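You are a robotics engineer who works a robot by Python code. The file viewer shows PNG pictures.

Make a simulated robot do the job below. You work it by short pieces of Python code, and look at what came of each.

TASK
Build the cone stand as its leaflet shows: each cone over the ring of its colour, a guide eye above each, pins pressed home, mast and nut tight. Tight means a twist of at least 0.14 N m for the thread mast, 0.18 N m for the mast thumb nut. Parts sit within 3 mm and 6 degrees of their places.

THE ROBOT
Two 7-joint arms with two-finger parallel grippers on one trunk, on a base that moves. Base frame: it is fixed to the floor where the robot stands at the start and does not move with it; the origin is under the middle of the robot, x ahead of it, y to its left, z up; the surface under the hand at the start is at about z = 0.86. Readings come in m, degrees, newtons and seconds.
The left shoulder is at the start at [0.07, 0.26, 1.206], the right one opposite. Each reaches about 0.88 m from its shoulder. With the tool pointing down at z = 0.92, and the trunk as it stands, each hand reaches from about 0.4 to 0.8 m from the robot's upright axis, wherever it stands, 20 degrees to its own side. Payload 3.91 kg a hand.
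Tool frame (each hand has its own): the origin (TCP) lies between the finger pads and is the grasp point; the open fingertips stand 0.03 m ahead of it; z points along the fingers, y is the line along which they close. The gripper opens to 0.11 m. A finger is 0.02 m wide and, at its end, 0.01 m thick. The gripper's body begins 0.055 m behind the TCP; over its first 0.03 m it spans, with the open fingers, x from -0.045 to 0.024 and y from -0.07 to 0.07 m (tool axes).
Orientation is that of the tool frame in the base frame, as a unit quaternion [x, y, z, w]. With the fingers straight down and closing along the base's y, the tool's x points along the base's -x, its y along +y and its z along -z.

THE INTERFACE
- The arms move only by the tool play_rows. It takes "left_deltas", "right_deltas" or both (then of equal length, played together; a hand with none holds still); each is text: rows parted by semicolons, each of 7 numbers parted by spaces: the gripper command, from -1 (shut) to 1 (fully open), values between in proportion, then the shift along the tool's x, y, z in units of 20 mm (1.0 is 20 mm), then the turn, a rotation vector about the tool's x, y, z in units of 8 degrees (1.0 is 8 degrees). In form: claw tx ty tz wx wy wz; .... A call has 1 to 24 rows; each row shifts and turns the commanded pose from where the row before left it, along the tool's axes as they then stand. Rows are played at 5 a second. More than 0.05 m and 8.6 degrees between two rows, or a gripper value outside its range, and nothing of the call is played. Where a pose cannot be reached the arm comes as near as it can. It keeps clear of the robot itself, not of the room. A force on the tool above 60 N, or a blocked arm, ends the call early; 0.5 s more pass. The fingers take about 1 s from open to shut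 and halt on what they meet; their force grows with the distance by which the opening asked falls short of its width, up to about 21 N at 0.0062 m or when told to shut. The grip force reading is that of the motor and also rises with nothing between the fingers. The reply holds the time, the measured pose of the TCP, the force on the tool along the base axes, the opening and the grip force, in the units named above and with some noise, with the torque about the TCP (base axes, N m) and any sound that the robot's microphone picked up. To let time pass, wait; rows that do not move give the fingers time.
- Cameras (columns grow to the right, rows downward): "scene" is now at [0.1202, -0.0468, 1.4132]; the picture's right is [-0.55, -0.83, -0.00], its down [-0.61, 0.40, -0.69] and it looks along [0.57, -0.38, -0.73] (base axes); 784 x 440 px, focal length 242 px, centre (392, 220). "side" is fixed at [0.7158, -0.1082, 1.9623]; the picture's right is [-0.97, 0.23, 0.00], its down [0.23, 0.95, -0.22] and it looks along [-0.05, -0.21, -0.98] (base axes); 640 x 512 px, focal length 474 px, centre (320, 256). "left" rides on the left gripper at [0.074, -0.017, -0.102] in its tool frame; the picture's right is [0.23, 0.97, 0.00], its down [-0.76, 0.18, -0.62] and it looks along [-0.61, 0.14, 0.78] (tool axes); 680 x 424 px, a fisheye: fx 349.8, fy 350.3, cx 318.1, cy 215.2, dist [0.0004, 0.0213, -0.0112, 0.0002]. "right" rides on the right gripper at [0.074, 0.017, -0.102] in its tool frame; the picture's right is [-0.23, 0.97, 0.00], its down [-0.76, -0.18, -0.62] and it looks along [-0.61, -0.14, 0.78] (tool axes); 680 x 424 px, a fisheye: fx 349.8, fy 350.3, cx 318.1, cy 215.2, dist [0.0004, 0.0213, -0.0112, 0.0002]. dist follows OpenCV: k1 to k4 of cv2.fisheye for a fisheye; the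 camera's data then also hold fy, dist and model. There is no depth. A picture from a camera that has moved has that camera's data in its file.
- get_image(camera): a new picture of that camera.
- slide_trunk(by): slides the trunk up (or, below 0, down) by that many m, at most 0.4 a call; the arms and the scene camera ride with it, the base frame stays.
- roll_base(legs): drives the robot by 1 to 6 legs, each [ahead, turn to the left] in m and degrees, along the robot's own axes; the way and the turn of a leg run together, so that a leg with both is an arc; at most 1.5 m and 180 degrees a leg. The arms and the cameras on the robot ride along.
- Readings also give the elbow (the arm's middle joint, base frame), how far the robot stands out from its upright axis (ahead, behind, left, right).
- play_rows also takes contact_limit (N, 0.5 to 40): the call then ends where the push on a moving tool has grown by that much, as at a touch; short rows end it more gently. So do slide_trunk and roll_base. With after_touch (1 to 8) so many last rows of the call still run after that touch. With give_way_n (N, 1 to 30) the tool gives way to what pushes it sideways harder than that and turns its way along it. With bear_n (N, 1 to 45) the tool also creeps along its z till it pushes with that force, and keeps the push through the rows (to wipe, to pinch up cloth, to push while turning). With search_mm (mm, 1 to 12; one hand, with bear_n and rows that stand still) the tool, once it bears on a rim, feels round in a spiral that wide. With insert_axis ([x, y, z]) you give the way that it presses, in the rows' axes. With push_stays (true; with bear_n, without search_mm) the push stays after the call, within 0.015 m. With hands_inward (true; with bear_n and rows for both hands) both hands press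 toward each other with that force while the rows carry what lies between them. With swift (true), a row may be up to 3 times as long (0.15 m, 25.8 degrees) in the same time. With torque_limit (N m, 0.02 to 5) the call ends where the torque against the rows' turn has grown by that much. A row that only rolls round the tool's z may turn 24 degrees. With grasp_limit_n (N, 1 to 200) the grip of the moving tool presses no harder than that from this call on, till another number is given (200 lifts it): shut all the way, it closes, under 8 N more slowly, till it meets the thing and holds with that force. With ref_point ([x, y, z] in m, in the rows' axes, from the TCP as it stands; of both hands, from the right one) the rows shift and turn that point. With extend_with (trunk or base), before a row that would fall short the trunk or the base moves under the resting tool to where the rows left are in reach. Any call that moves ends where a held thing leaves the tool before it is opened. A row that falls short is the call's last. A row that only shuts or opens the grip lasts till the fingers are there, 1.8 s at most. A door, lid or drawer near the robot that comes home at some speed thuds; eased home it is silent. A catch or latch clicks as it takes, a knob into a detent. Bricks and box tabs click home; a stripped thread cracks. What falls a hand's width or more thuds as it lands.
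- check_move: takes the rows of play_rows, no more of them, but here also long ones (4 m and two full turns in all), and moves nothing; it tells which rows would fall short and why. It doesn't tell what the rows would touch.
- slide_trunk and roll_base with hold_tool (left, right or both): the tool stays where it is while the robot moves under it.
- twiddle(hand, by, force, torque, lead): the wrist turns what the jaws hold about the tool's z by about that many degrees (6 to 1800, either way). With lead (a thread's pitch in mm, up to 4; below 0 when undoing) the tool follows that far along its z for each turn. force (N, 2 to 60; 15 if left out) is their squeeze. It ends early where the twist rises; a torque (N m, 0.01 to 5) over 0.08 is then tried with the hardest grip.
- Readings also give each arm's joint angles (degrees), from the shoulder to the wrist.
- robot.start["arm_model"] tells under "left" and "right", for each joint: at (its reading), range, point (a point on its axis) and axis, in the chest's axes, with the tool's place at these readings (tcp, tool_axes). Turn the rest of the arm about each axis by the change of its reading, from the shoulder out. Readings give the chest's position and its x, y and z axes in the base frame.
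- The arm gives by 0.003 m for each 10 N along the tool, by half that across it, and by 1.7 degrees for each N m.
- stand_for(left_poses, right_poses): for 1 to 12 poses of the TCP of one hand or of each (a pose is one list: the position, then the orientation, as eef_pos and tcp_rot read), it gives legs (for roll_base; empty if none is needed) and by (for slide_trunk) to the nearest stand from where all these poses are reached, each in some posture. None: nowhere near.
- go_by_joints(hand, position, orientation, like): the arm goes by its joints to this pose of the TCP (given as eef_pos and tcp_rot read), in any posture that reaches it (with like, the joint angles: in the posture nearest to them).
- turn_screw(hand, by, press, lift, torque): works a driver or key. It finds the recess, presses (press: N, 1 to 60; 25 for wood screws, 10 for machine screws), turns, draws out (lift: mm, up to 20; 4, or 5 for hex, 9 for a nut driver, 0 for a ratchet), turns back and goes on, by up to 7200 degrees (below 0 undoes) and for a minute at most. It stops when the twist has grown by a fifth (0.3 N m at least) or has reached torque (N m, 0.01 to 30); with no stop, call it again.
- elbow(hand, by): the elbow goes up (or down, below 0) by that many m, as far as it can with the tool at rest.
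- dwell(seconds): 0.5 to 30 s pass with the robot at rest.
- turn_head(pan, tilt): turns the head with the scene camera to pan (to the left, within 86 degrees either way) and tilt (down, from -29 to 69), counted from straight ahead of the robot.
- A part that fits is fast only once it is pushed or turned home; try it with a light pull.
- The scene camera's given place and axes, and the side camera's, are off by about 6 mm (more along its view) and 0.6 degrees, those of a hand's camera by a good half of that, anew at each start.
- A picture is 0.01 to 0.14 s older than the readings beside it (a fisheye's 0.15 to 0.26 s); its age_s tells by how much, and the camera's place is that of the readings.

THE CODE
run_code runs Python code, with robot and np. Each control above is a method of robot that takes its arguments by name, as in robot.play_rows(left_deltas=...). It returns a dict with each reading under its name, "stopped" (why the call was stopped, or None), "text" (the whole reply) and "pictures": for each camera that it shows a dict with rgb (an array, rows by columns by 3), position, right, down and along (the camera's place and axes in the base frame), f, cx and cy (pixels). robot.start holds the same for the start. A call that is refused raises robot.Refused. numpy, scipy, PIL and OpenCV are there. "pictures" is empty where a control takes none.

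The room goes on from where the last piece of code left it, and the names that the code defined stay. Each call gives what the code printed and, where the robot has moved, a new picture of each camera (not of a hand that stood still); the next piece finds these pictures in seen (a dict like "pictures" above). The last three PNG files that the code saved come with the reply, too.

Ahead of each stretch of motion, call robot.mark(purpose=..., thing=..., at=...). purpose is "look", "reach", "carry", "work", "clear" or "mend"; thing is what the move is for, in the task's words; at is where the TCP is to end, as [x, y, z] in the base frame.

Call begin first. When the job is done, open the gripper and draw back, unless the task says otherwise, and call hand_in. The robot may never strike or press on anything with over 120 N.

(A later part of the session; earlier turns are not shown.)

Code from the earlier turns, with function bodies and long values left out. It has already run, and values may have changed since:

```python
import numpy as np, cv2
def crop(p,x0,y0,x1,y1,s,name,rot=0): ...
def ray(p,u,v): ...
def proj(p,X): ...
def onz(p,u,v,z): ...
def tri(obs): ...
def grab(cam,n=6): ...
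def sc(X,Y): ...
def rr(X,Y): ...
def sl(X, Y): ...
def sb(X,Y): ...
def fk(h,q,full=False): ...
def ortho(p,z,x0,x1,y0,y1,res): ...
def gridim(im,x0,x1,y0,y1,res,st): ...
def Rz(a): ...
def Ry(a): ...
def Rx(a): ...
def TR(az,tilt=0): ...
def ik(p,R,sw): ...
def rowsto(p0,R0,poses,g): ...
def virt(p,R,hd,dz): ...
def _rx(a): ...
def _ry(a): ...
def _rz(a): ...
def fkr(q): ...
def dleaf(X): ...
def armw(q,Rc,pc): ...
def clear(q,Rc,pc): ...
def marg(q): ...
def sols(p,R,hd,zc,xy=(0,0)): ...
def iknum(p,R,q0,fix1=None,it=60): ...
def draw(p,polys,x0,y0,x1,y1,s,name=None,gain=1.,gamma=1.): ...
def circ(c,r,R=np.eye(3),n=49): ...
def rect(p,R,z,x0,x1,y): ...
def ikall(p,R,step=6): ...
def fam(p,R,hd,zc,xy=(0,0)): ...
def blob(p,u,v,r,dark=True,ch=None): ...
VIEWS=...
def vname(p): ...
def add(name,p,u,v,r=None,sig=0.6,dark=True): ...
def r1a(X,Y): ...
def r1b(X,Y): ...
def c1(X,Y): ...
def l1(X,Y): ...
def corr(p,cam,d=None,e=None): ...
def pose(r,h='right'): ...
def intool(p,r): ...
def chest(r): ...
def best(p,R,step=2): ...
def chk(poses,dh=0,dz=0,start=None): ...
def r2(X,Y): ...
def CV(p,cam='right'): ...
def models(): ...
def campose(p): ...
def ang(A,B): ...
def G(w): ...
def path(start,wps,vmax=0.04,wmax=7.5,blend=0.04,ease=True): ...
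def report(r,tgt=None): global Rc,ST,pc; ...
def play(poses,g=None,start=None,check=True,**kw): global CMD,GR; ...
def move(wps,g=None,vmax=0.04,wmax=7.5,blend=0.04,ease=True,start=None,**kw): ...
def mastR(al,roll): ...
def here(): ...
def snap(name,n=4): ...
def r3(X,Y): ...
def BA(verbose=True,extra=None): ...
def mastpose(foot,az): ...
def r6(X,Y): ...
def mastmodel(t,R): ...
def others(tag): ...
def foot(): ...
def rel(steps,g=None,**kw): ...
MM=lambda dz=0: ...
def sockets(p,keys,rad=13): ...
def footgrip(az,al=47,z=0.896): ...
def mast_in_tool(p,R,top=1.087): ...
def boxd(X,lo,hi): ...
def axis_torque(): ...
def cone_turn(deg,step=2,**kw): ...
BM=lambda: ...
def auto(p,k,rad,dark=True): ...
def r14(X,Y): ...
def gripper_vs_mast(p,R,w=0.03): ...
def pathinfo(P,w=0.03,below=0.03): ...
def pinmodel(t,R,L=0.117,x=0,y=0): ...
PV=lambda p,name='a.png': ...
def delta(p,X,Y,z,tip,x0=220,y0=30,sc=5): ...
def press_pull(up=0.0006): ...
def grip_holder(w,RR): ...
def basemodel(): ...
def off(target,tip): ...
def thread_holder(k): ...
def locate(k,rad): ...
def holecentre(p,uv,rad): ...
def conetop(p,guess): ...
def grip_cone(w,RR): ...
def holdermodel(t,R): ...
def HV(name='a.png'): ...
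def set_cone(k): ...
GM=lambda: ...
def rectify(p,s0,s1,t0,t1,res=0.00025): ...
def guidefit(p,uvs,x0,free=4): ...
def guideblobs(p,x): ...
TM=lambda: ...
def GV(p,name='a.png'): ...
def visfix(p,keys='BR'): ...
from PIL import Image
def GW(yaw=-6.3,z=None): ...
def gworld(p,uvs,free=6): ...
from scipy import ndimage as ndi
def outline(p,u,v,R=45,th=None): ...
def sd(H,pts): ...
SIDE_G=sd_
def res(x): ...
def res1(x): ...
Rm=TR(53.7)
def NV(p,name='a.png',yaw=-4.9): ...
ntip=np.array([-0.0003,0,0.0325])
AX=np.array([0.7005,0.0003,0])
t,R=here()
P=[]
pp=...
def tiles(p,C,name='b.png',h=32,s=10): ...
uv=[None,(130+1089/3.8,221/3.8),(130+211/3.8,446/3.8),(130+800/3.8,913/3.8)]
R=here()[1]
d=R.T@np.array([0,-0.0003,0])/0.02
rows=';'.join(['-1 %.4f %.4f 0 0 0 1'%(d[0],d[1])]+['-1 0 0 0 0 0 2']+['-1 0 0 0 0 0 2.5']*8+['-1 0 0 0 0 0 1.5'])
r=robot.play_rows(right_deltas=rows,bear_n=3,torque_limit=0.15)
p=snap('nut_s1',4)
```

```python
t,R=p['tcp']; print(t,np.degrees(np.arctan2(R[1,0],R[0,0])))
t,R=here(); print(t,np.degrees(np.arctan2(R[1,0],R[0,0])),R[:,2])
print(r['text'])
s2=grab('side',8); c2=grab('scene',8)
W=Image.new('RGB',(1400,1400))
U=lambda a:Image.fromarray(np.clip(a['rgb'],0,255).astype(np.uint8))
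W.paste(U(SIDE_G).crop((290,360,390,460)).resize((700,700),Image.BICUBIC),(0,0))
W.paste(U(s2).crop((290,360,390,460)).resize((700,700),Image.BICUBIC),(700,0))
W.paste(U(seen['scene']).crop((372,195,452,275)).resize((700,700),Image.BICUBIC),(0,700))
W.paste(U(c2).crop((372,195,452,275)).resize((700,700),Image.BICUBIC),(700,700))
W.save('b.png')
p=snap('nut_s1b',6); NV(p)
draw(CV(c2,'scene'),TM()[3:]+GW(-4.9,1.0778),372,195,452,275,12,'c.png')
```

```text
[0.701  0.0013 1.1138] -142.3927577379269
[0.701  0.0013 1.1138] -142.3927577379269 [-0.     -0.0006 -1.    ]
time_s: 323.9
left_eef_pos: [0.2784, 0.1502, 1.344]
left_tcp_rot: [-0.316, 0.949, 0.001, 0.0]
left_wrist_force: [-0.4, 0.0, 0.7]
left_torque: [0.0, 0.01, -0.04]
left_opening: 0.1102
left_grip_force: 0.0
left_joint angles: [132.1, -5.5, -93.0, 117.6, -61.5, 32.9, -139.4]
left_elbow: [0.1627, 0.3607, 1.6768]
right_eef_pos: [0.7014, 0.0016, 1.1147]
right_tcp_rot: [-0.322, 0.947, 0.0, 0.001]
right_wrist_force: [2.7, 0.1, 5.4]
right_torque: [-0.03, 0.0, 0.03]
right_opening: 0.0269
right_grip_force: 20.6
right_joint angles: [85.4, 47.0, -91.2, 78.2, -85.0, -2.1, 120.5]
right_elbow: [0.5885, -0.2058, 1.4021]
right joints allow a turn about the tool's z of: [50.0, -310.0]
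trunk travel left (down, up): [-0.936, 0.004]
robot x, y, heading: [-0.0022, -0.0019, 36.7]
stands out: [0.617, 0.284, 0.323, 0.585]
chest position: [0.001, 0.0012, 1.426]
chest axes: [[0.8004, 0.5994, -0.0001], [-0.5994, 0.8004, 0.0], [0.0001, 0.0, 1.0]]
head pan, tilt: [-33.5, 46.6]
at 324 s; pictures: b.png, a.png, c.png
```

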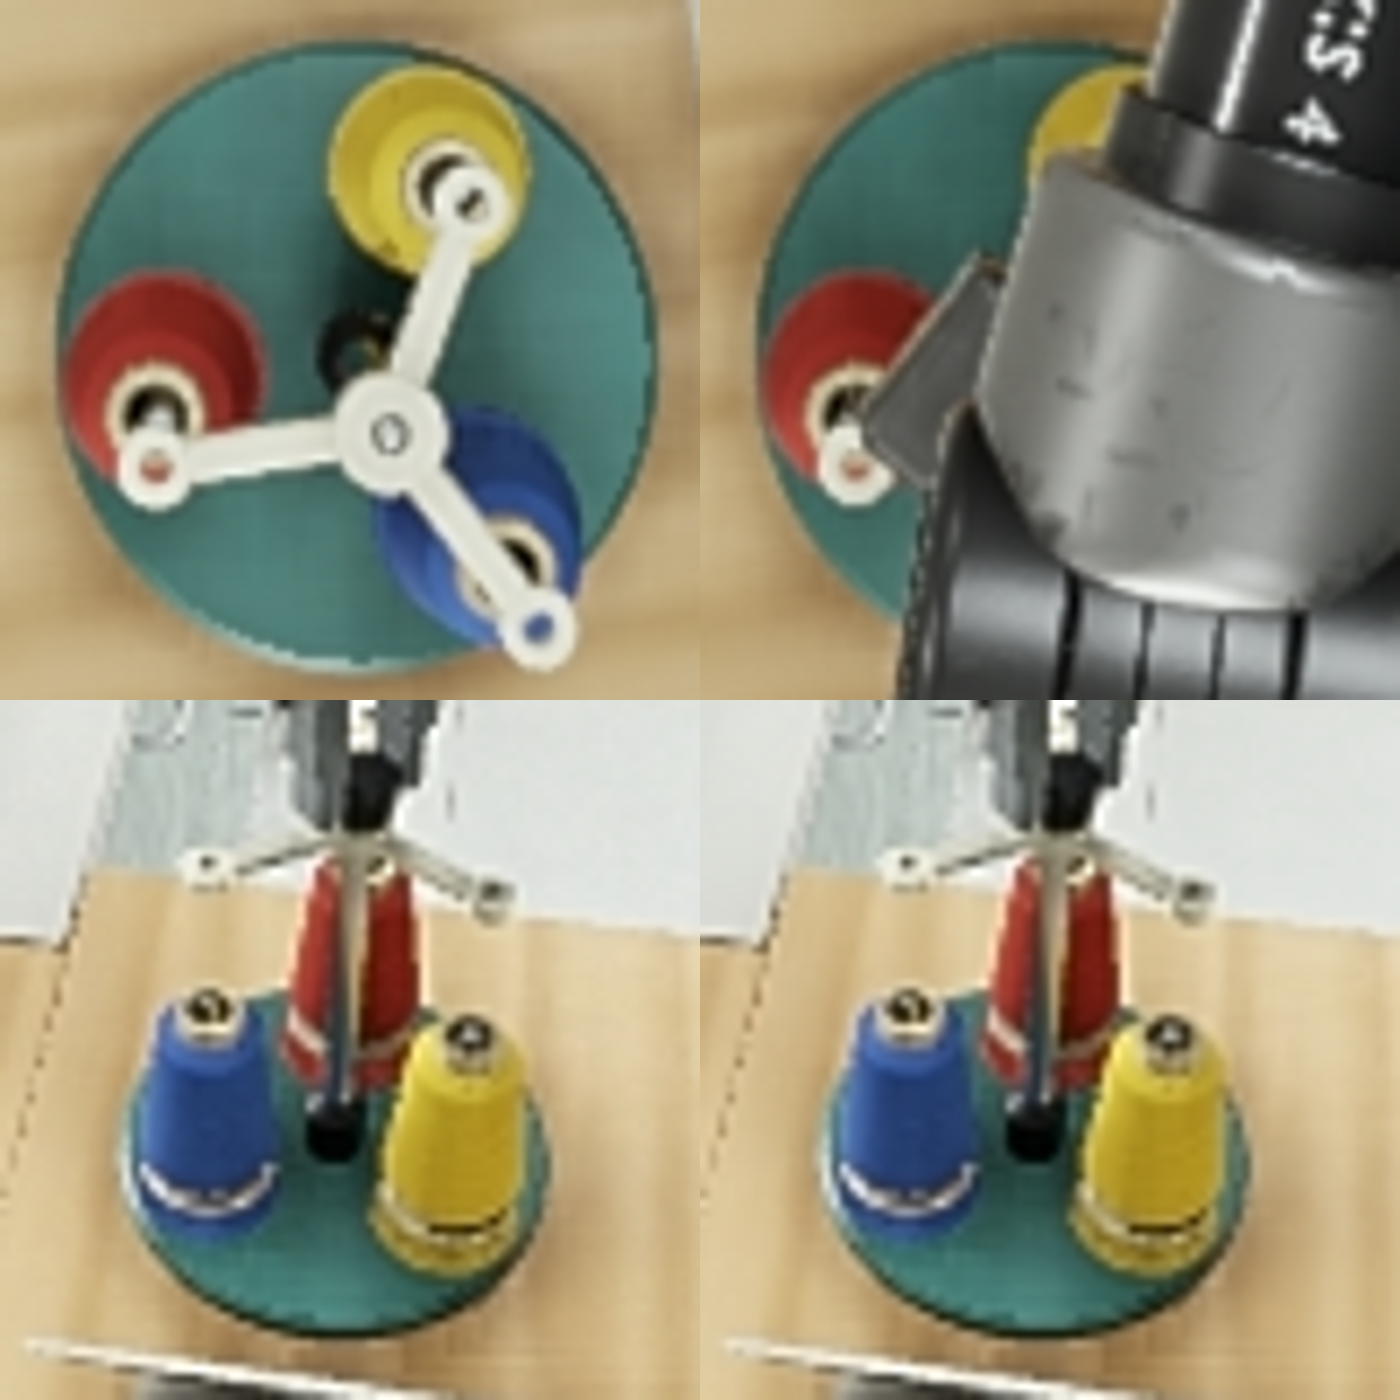

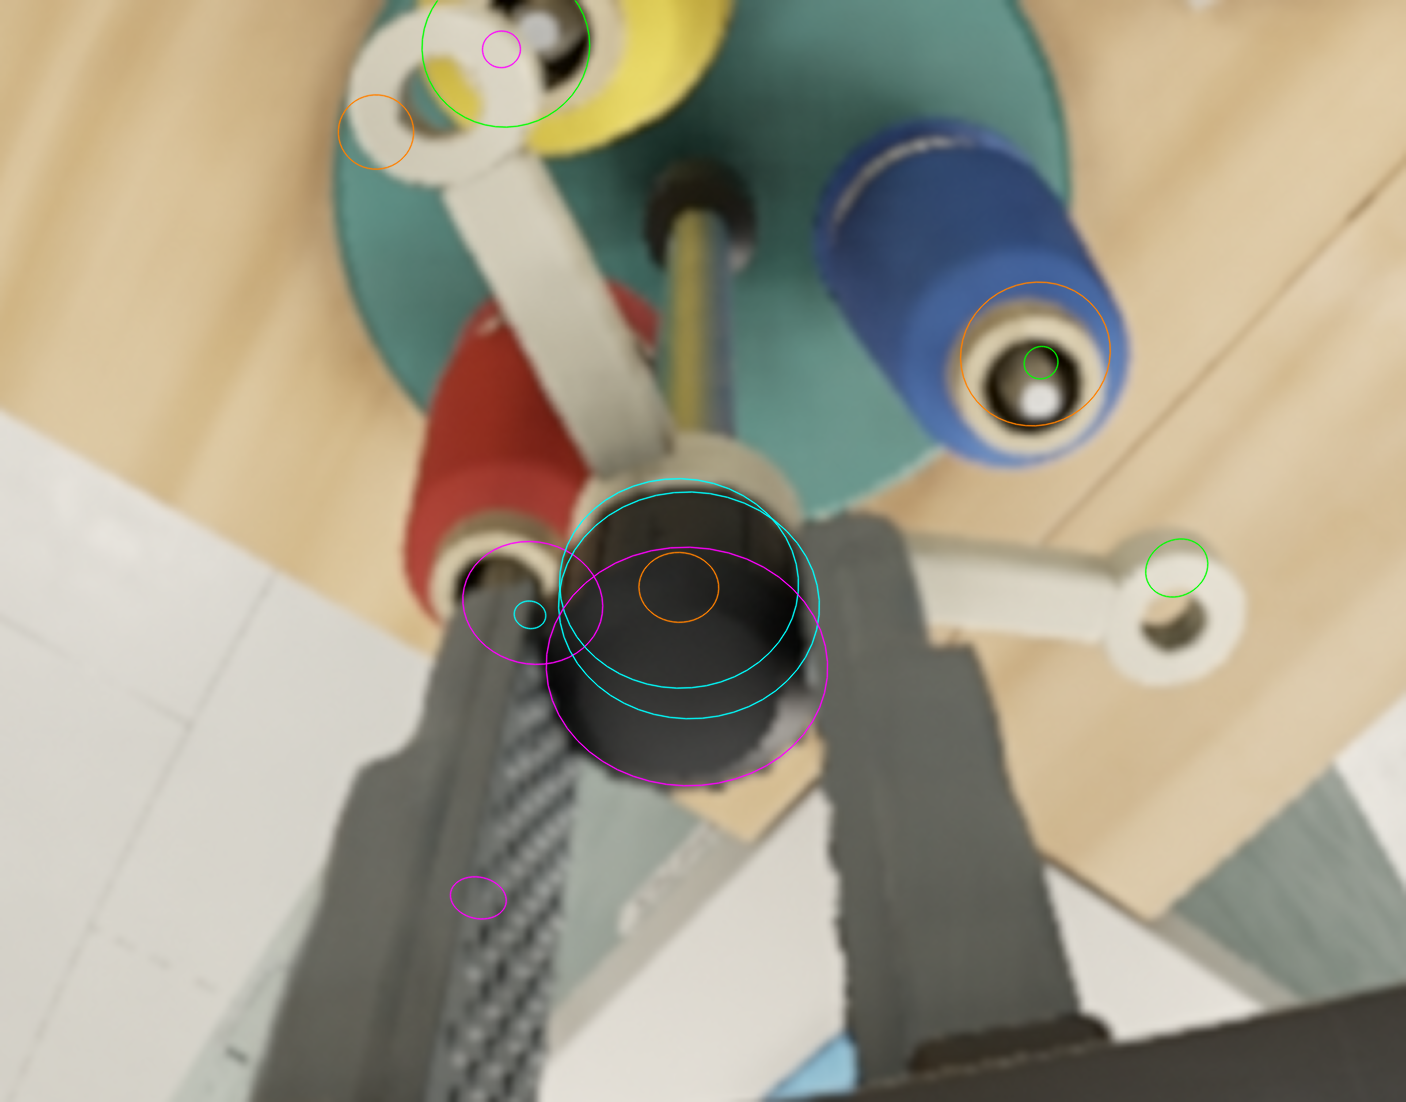

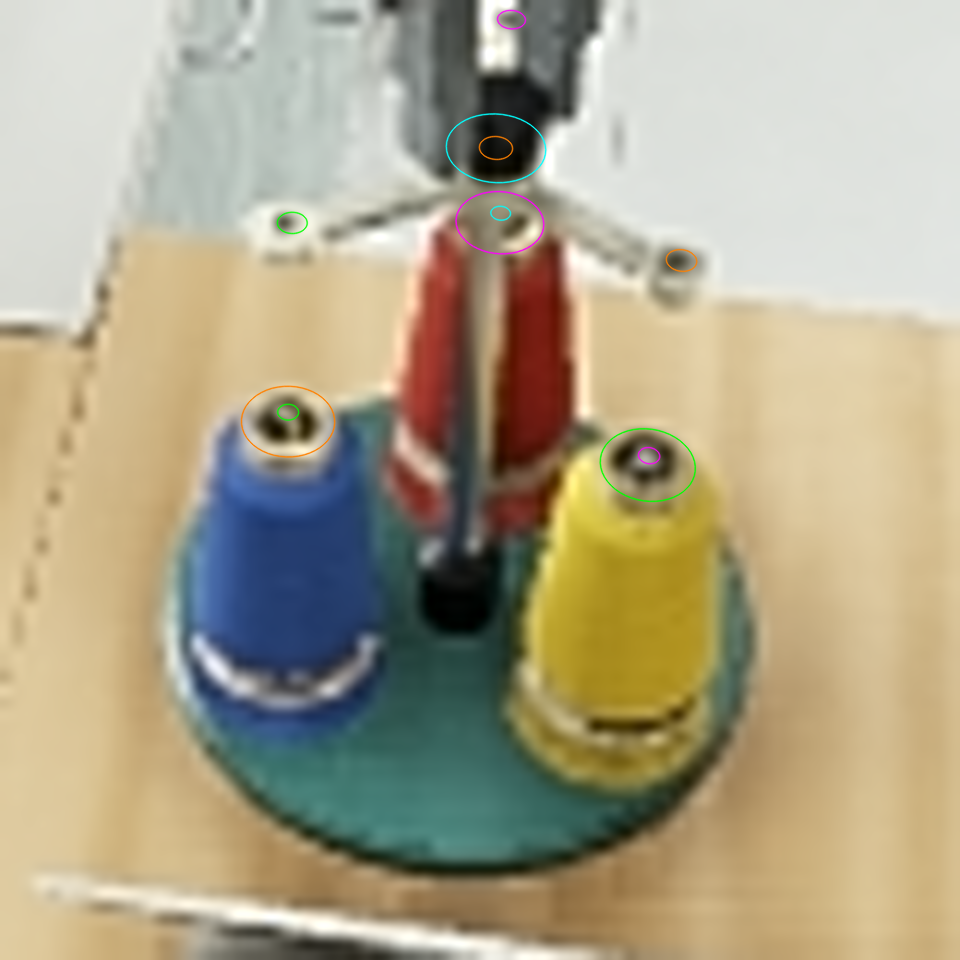

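```python
r=robot.twiddle(hand='right',by=720,force=15,torque=0.24,lead=1.0); report(r); print(r['text'][-700:])
p=snap('nut_s2',4); NV(p)
```

```text
t 375.7 stop: None {'left_mean force': [0.01, -0.03, -0.38], 'right_mean force': [-0.4, 0.1, 0.3], 'fingers rolled': 720.0, 'strokes': 11}
  tcp [0.7011 0.     1.1106]  F [0.3, 0.2, 0.9] T [0.04, 0.02, 0.02] open 0.0423 grip 0.1
  q [87, 47, -94, 78, -83, -1, 117] leaf 0.232 chest z 1.4274
t_elbow: [0.1658, 0.3628, 1.6753]
right_eef_pos: [0.7014, 0.0002, 1.111]
right_tcp_rot: [-0.351, 0.936, -0.002, -0.003]
right_wrist_force: [0.3, 0.2, 0.9]
right_mean force: [-0.4, 0.1, 0.3]
right_torque: [0.04, 0.02, 0.02]
right_opening: 0.0423
right_grip_force: 0.1
right_joint angles: [86.6, 46.9, -94.4, 78.5, -83.1, -0.8, 117.3]
right_elbow: [0.5898, -0.2018, 1.4078]
trunk travel left (down, up): [-0.937, 0.003]
robot x, y, heading: [-0.0023, -0.0019, 36.7]
stands out: [0.617, 0.284, 0.323, 0.586]
chest position: [0.001, -0.0007, 1.4274]
chest axes: [[0.8004, 0.5995, -0.0003], [-0.5995, 0.8004, 0.0003], [0.0004, -0.0001, 1.0]]
head pan, tilt: [-33.5, 46.6]
fingers rolled: 720.0
strokes: 11
at 376 s; pictures: scene, right, side, a.png
```

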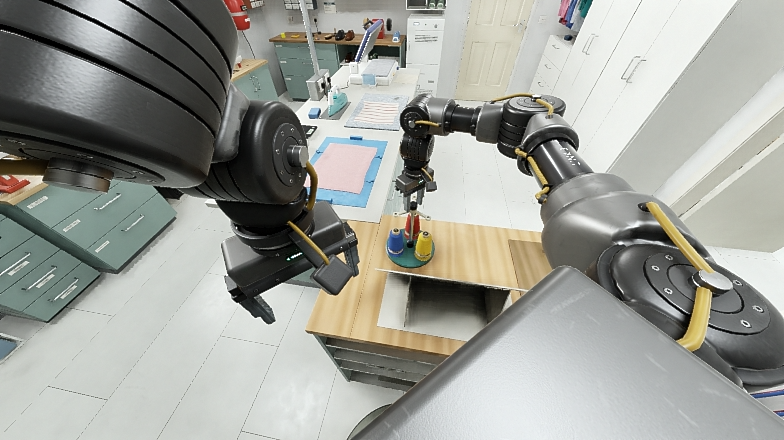

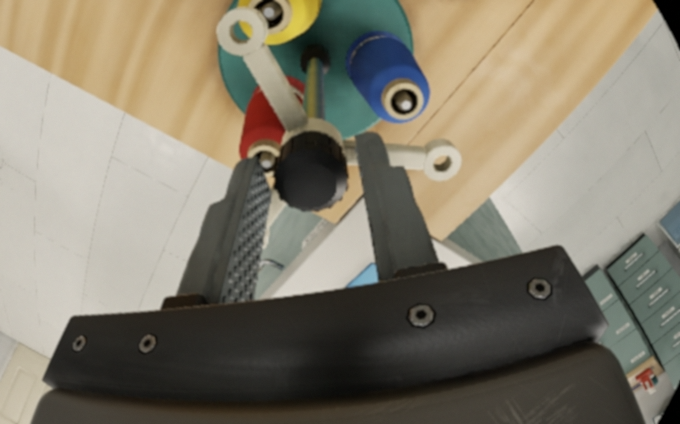

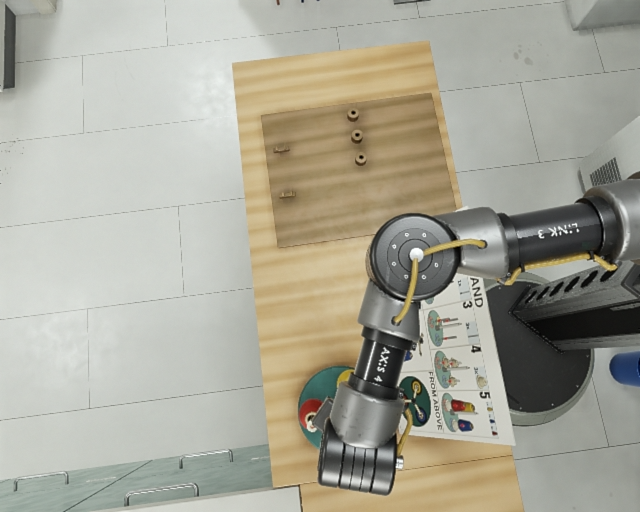

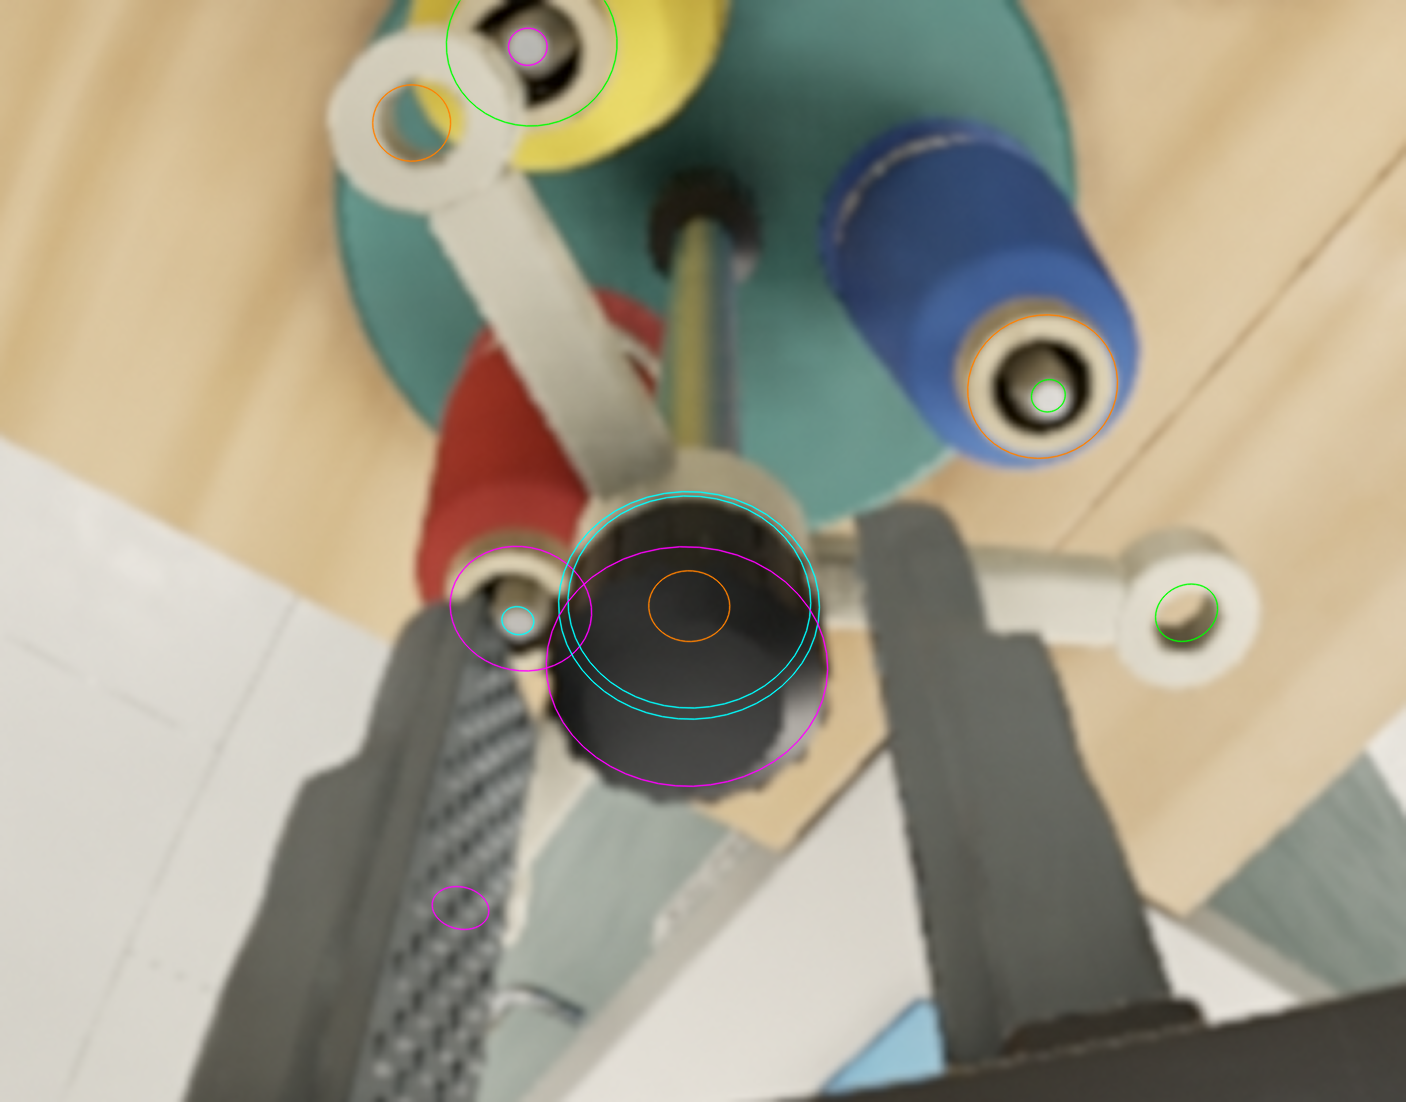

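```python
GR=G(0.0423)
rows=';'.join(['%.4f 0 0 0 0 0 %s'%(GR,a) for a in (-1.5,-3,-3,-3,-3,-3,-1.5)])
print(robot.check_move(right_deltas=rows)['text'])
r=robot.play_rows(right_deltas=rows); report(r)
t,R=here(); e=np.array([0.7007,0.0005])-t[:2]; print('axis err',e)
if np.linalg.norm(e)<0.0016:
    r=robot.twiddle(hand='right',by=840,force=15,torque=0.25,lead=1.0); report(r); print(r['text'][-300:])
p=snap('nut_s3',4); NV(p)
```

```text
every row is in reach
t 377.7 stop: None {"right joints allow a turn about the tool's z of": [190.0, -160.0]}
  tcp [0.6996 0.0006 1.1104]  F [0.6, 0.0, -0.4] T [0.02, -0.02, -0.04] open 0.0423 grip 0.1
  q [103, 43, -126, 84, -64, 12, -18] leaf 0.230 chest z 1.4243
axis err [ 0.0011 -0.0001]
t 399.8 stop: the twist at the wrist rose to the torque asked for {'left_mean force': [0.14, -0.02, 0.21], 'right_mean force': [0.3, 0.11, 0.27], 'fingers rolled': 313.0, 'strokes': 5}
  tcp [ 0.7008 -0.0006  1.1088]  F [0.3, -0.2, 0.7] T [0.02, -0.01, 0.01] open 0.0421 grip 0.0
  q [90, 47, -101, 79, -80, 2, 13] leaf 0.230 chest z 1.4243
.7]
stands out: [0.622, 0.284, 0.323, 0.589]
chest position: [0.0009, 0.0002, 1.4243]
chest axes: [[0.8004, 0.5995, -0.0002], [-0.5995, 0.8004, 0.0002], [0.0003, -0.0001, 1.0]]
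head pan, tilt: [-33.5, 46.6]
fingers rolled: 313.0
strokes: 5
stopped: the twist at the wrist rose to the torque asked for
at 400 s; pictures: scene, right, side, a.png
```

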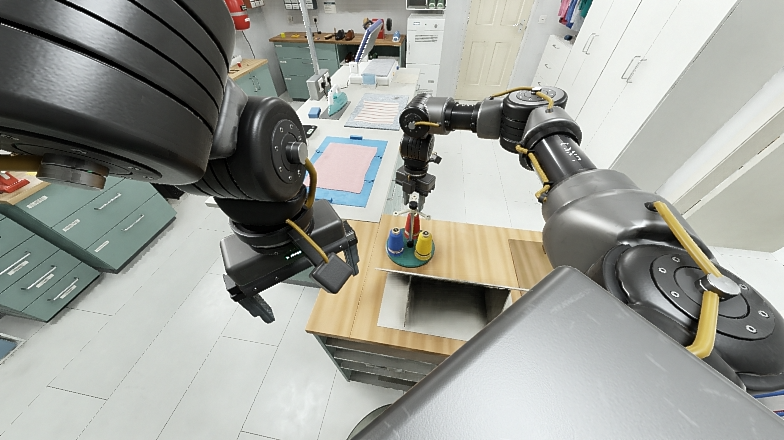

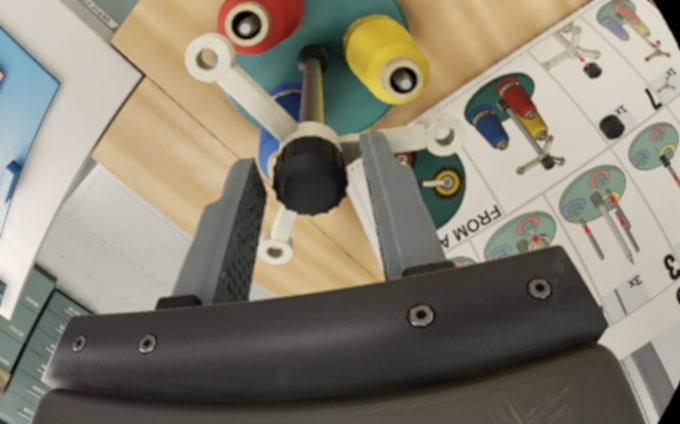

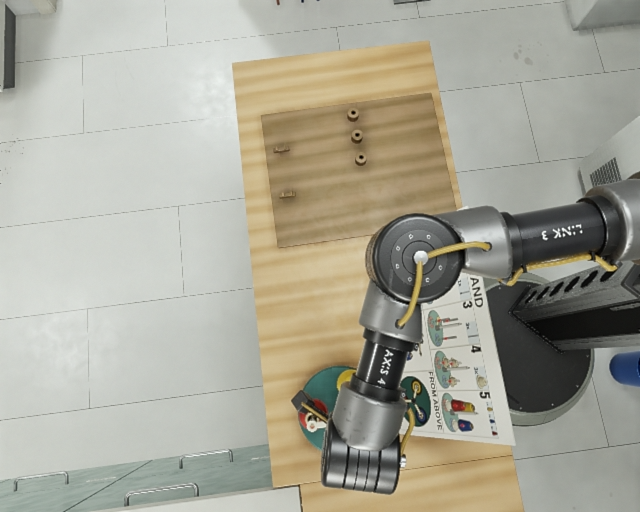

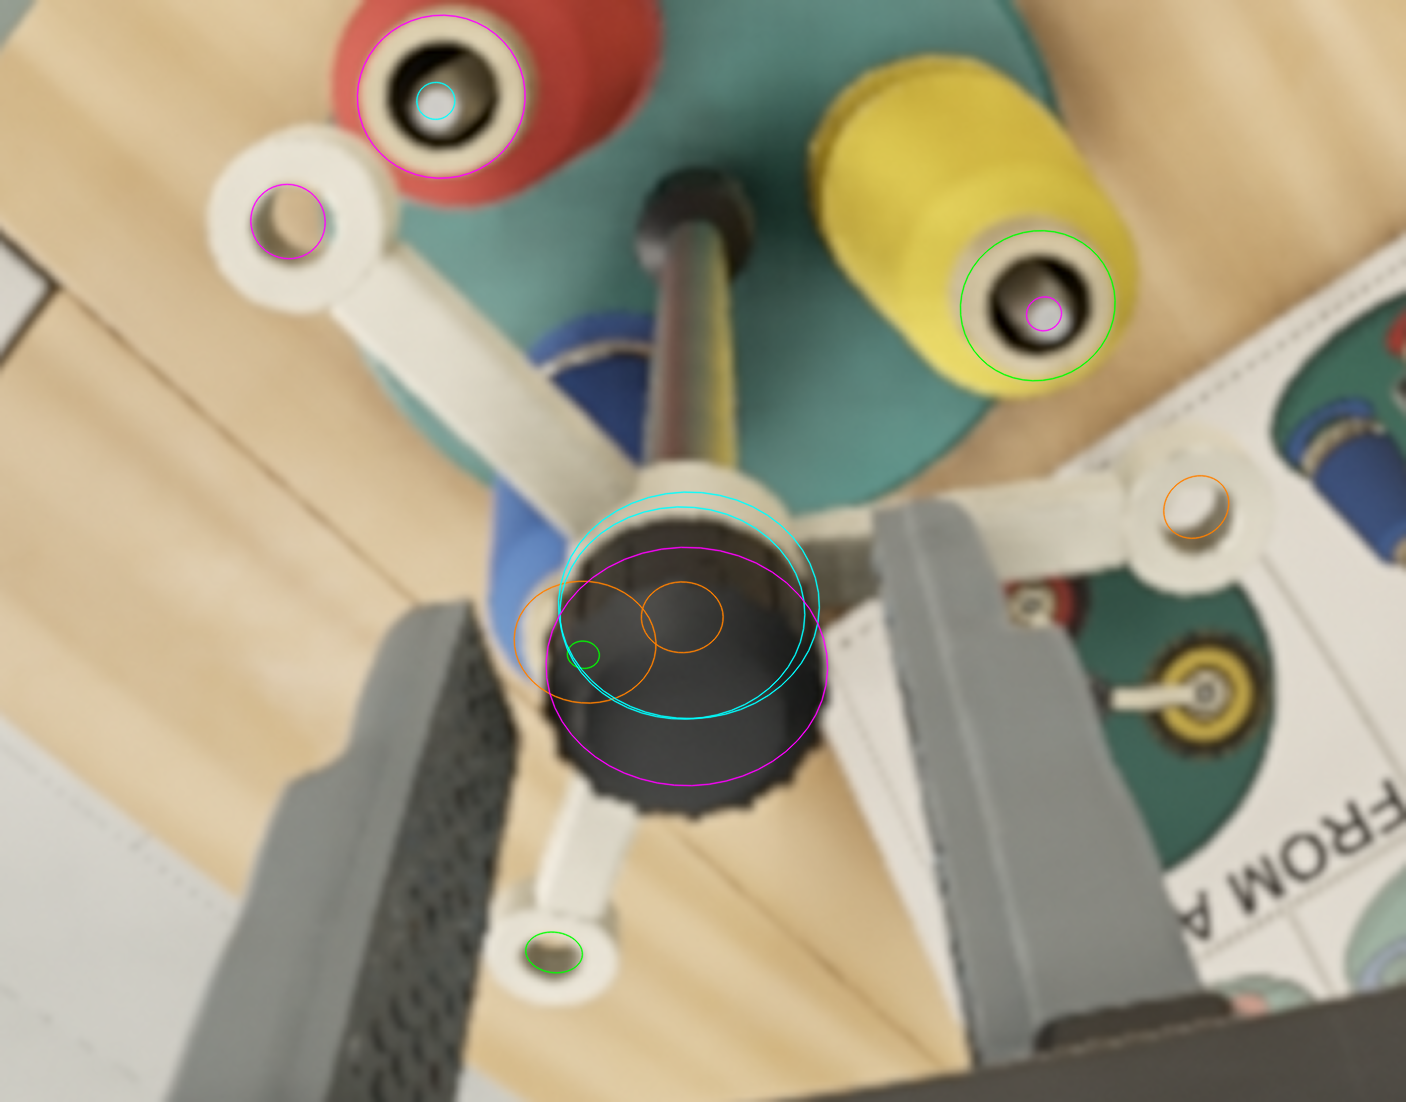

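```python
p=snap('nut_s3b',12); PN=p
tiles(p,[(312,140),(206,59),(444,135),(275,252)])
draw(CV(p),[],260,110,360,225,10,'a.png',gain=1.2,gamma=0.65)
print(list(VIEWS.keys())[-14:])
```

```text
['g_left', 'g_left2', 'nut_above', 'nut_at', 'nut_held0', 'nut_over', 'nut_over2', 'nut_touch', 'nut_touch2', 'nut_s1', 'nut_s1b', 'nut_s2', 'nut_s3', 'nut_s3b']
at 400 s; pictures: b.png, a.png
```

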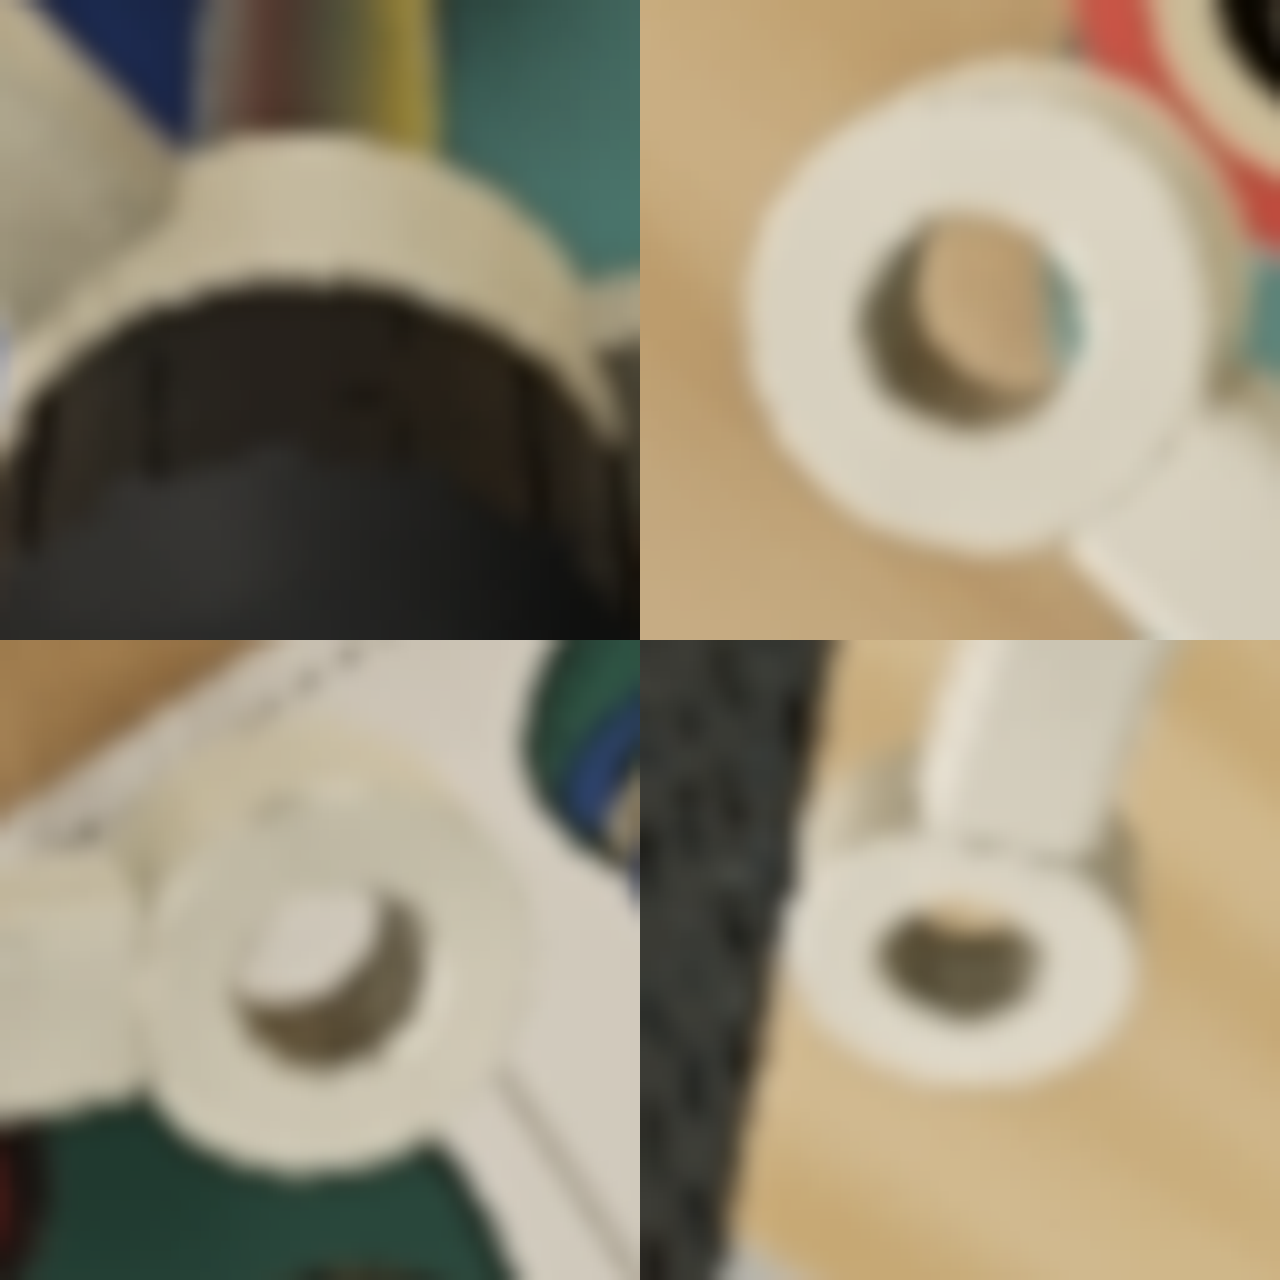

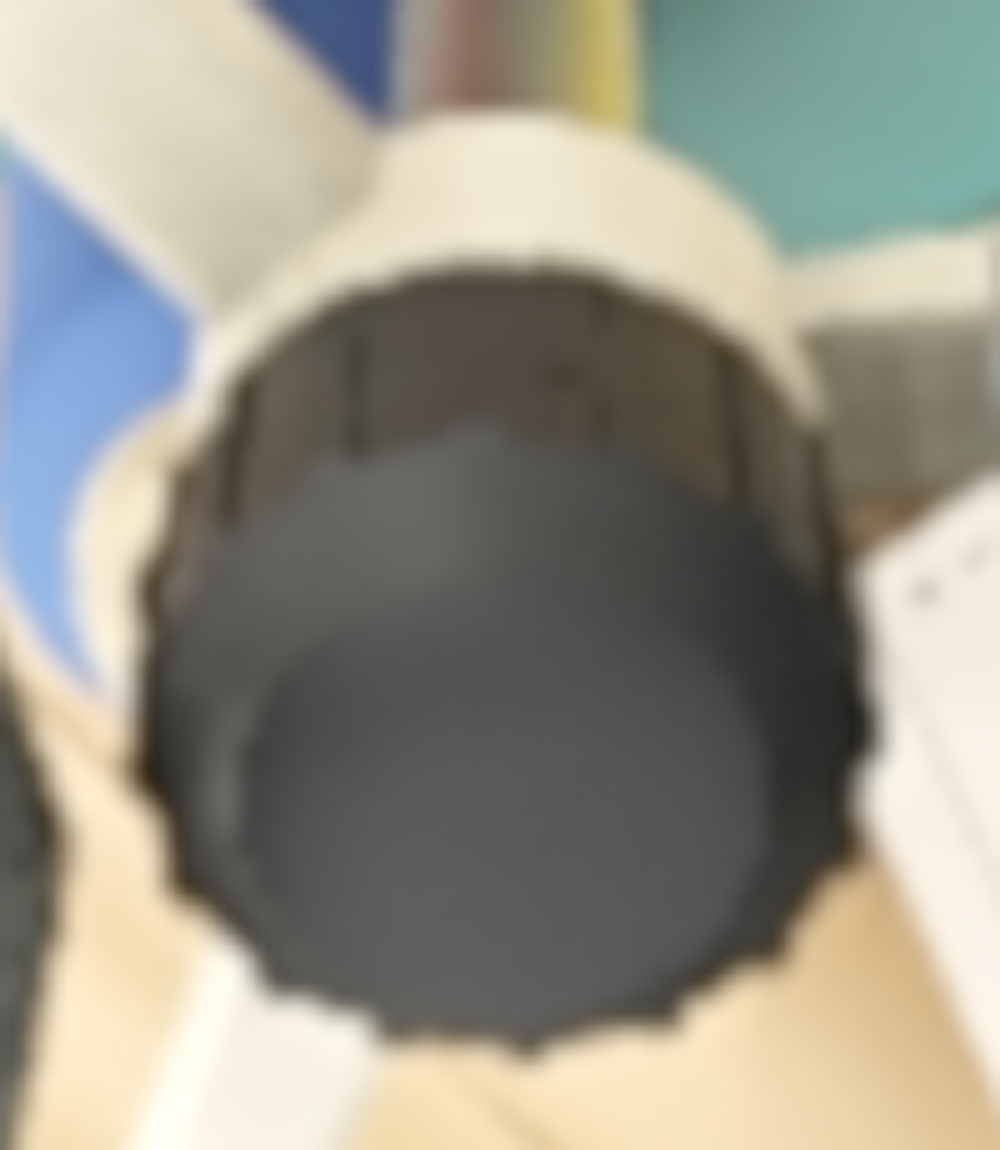

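```python
xg=gworld(p,[None,(207.0,59.3),(274.8,251.8),(444.8,136.6)],4); visfix(p,'RY')
t,R=here(); print(t,np.degrees(np.arctan2(R[1,0],R[0,0])),R[:,2])
```

```text
guide [0.7002 0.0005 1.078 ] yaw,tx,ty [-5.51  0.    0.  ] res [-0. -0.  0. -0. -0.  0.]
  pins seen off mm [[-1.1, 0.7, 0.0], [-1.1, 0.2, 0.0]]
[ 0.7008 -0.0006  1.1088] -33.290591224041684 [-0.0079 -0.0057 -1.    ]
at 400 s; pictures: none, as the robot has not moved
```

```python
robot.mark(purpose='work',thing='mast thumb nut',at=[0.7003,0.0003,1.112])
GR=G(0.0421); Rt=TR(-33.3); pt=np.array([0.7004,0.0002,1.1122])
r=play([(pt,Rt)]*4,[GR,GR,-1,-1],check=False)
if r['right_grip_force']<15: r=rel([[0,0,0]]*2,g=-1)
pa=snap('nut_c0',3)
F=np.array(r.get('right_mean force',r['right_wrist_force'])); print(F)
if np.linalg.norm(F[:2])<5:
    r=robot.play_rows(right_deltas=';'.join(['-1 0 0 0 0 0 0.1']*20),torque_limit=0.23); report(r)
    t,R=here(); print('az',np.degrees(np.arctan2(R[1,0],R[0,0])),'axis torque',axis_torque())
pb=snap('nut_c1',3); NV(pb,yaw=-5.5)
```

```text
t 401.7 stop: None {'left_mean force': [0.28, -0.04, -0.03], 'right_mean force': [-0.34, -0.22, 0.39], "right joints allow a turn about the tool's z of": [160.0, -200.0]}
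  tcp [ 0.7002 -0.001   1.113 ] err mm [-0.2 -1.2  0.8] deg [ 0.29 -0.    0.13] F [-0.5, 0.0, 0.7] T [-0.01, -0.01, -0.01] open 0.027 grip 21.1
  q [92, 47, -103, 81, -78, 3, 14] leaf 0.232 chest z 1.4242
[-0.34 -0.22  0.39]
t 405.1 stop: stopped in row 7 (right hand): the torque grew by the amount asked; the commanded pose is now the measured one {"right joints allow a turn about the tool's z of": [150.0, -200.0], 'stopped in row 7 (right hand)': 'the torque grew by the amount asked; the commanded pose is now the measured one'}
  tcp [0.7    0.0004 1.1122]  F [-0.5, 0.0, 0.0] T [0.05, 0.0, 0.01] open 0.0268 grip 20.9
  q [97, 46, -114, 83, -72, 7, 22] leaf 0.231 chest z 1.4253
az -38.16250488093285 axis torque 0.010255644472497999
at 405 s; pictures: scene, right, side, a.png
```

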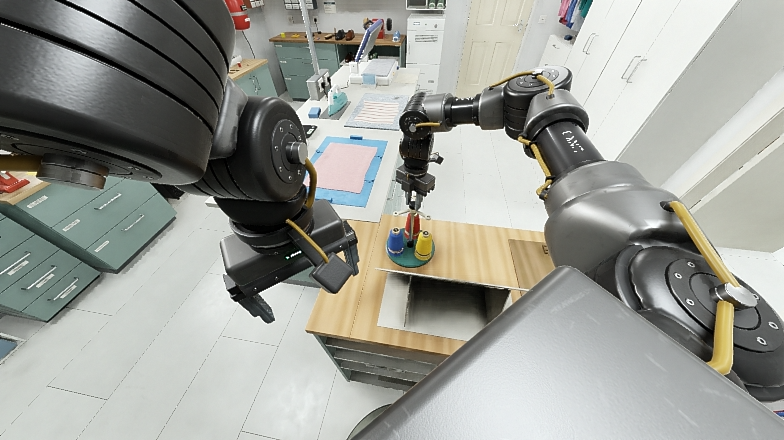

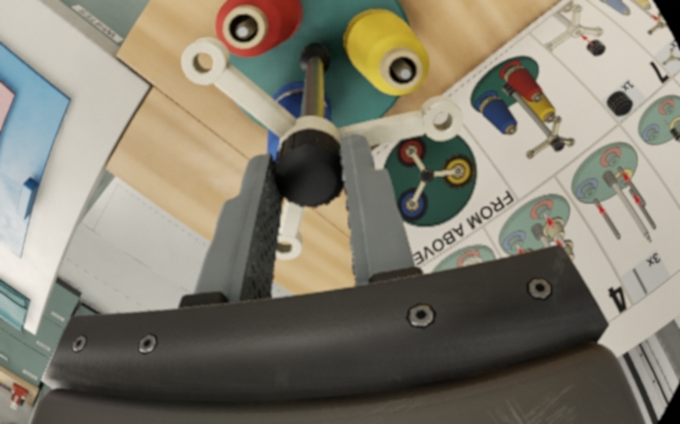

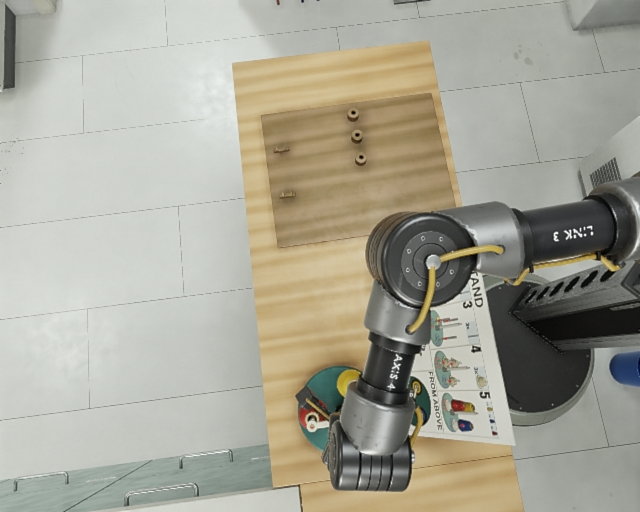

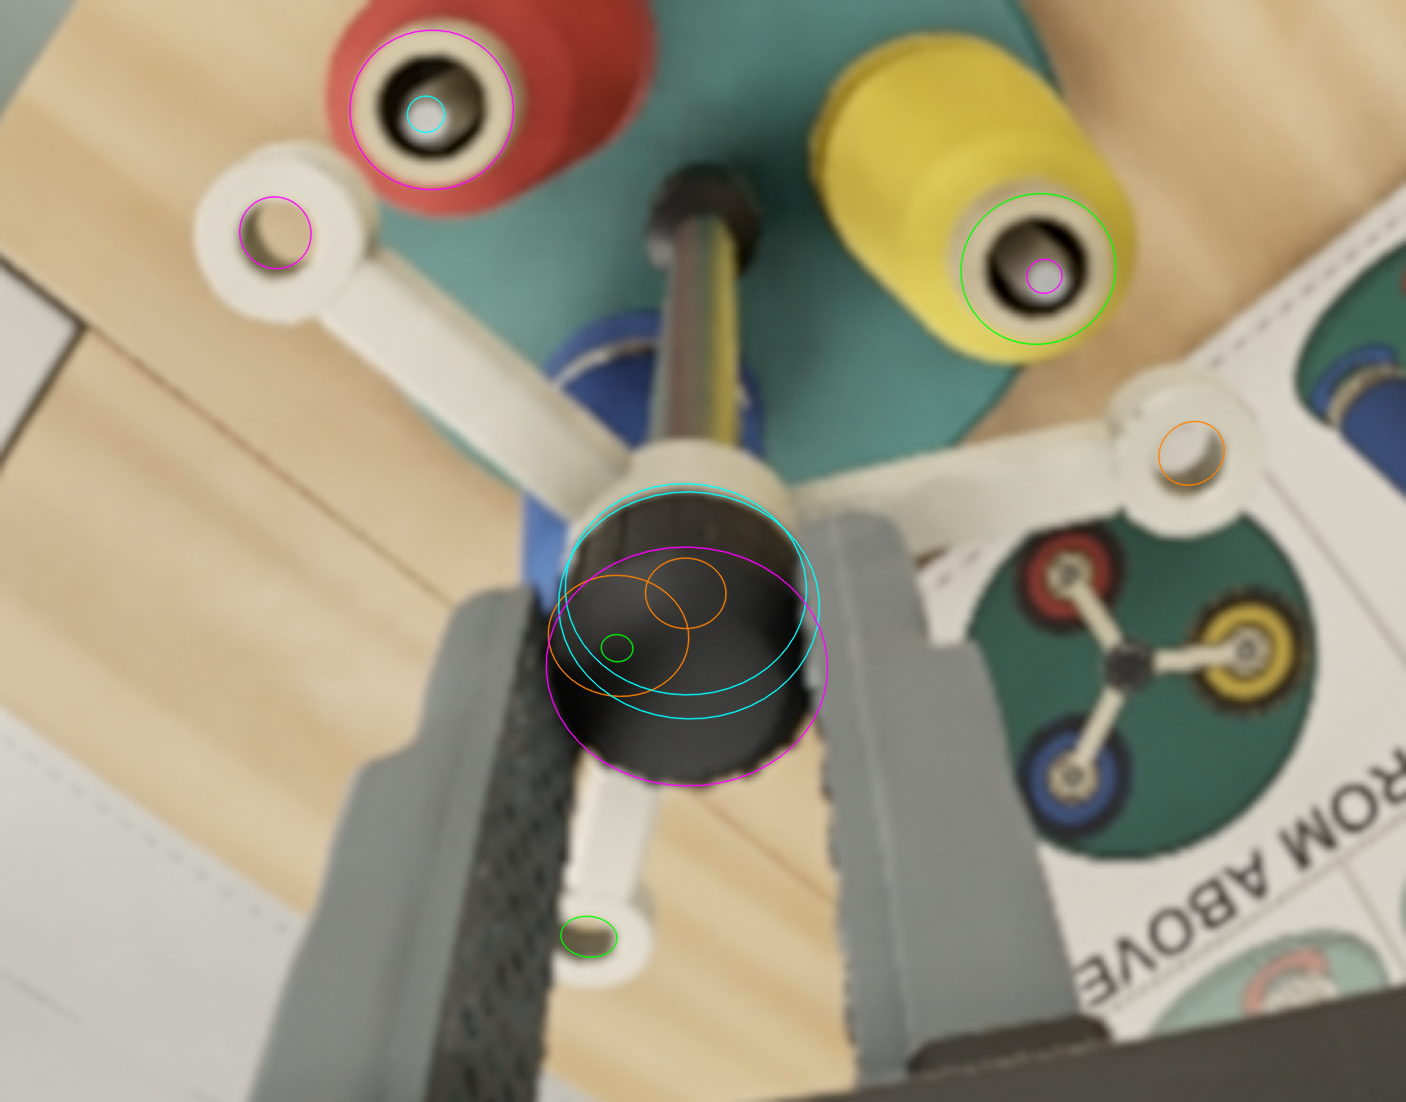

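```python
W=Image.new('RGB',(1500,600))
for i,pp in enumerate((PN,pa,pb)):
    W.paste(Image.fromarray(draw(CV(pp),[],262,110,362,230,5,None,gain=1.3,gamma=0.55)),(500*i,0))
W.save('a.png')
def knurl(pp,zt):
    t,R=pp['tcp']; q=CV(pp); az0=np.degrees(np.arctan2(R[1,0],R[0,0])); A=np.arange(95,200,0.5); rr=np.arange(0.011,0.018,0.00005); out=[]
    g=pp['rgb'].astype(float).mean(2)
    for a in np.radians(A):
        P=np.c_[0.7002+rr*np.cos(a),0.0005+rr*np.sin(a),np.full(len(rr),zt)]; uv=proj(q,P)
        v=ndi.map_coordinates(g,[uv[:,1]-.5,uv[:,0]-.5],order=3); i=np.argmax(v>95); out.append(rr[i])
    out=np.array(out); return A,(out-ndi.gaussian_filter1d(out,20))*1e3
import PIL.ImageDraw as D
im=Image.new('RGB',(1100,500),'white'); d=D.Draw(im)
for k,(pp,c) in enumerate(((PN,'red'),(pa,'green'),(pb,'blue'))):
    A,o=knurl(pp,1.0935); d.line([((a-95)*10,100+150*k-np.clip(v,-.6,.6)*100) for a,v in zip(A,o)],fill=c)
    from scipy.signal import find_peaks
    print(c,A[find_peaks(ndi.gaussian_filter1d(o,2),prominence=0.15)[0]])
im.save('b.png')
```

```text
red [116.5 138.  161.  181.5]
green [118.  140.  161.5 184.5]
blue [113.5 135.5 158.  181.5 197.5]
at 405 s; pictures: a.png, b.png
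```

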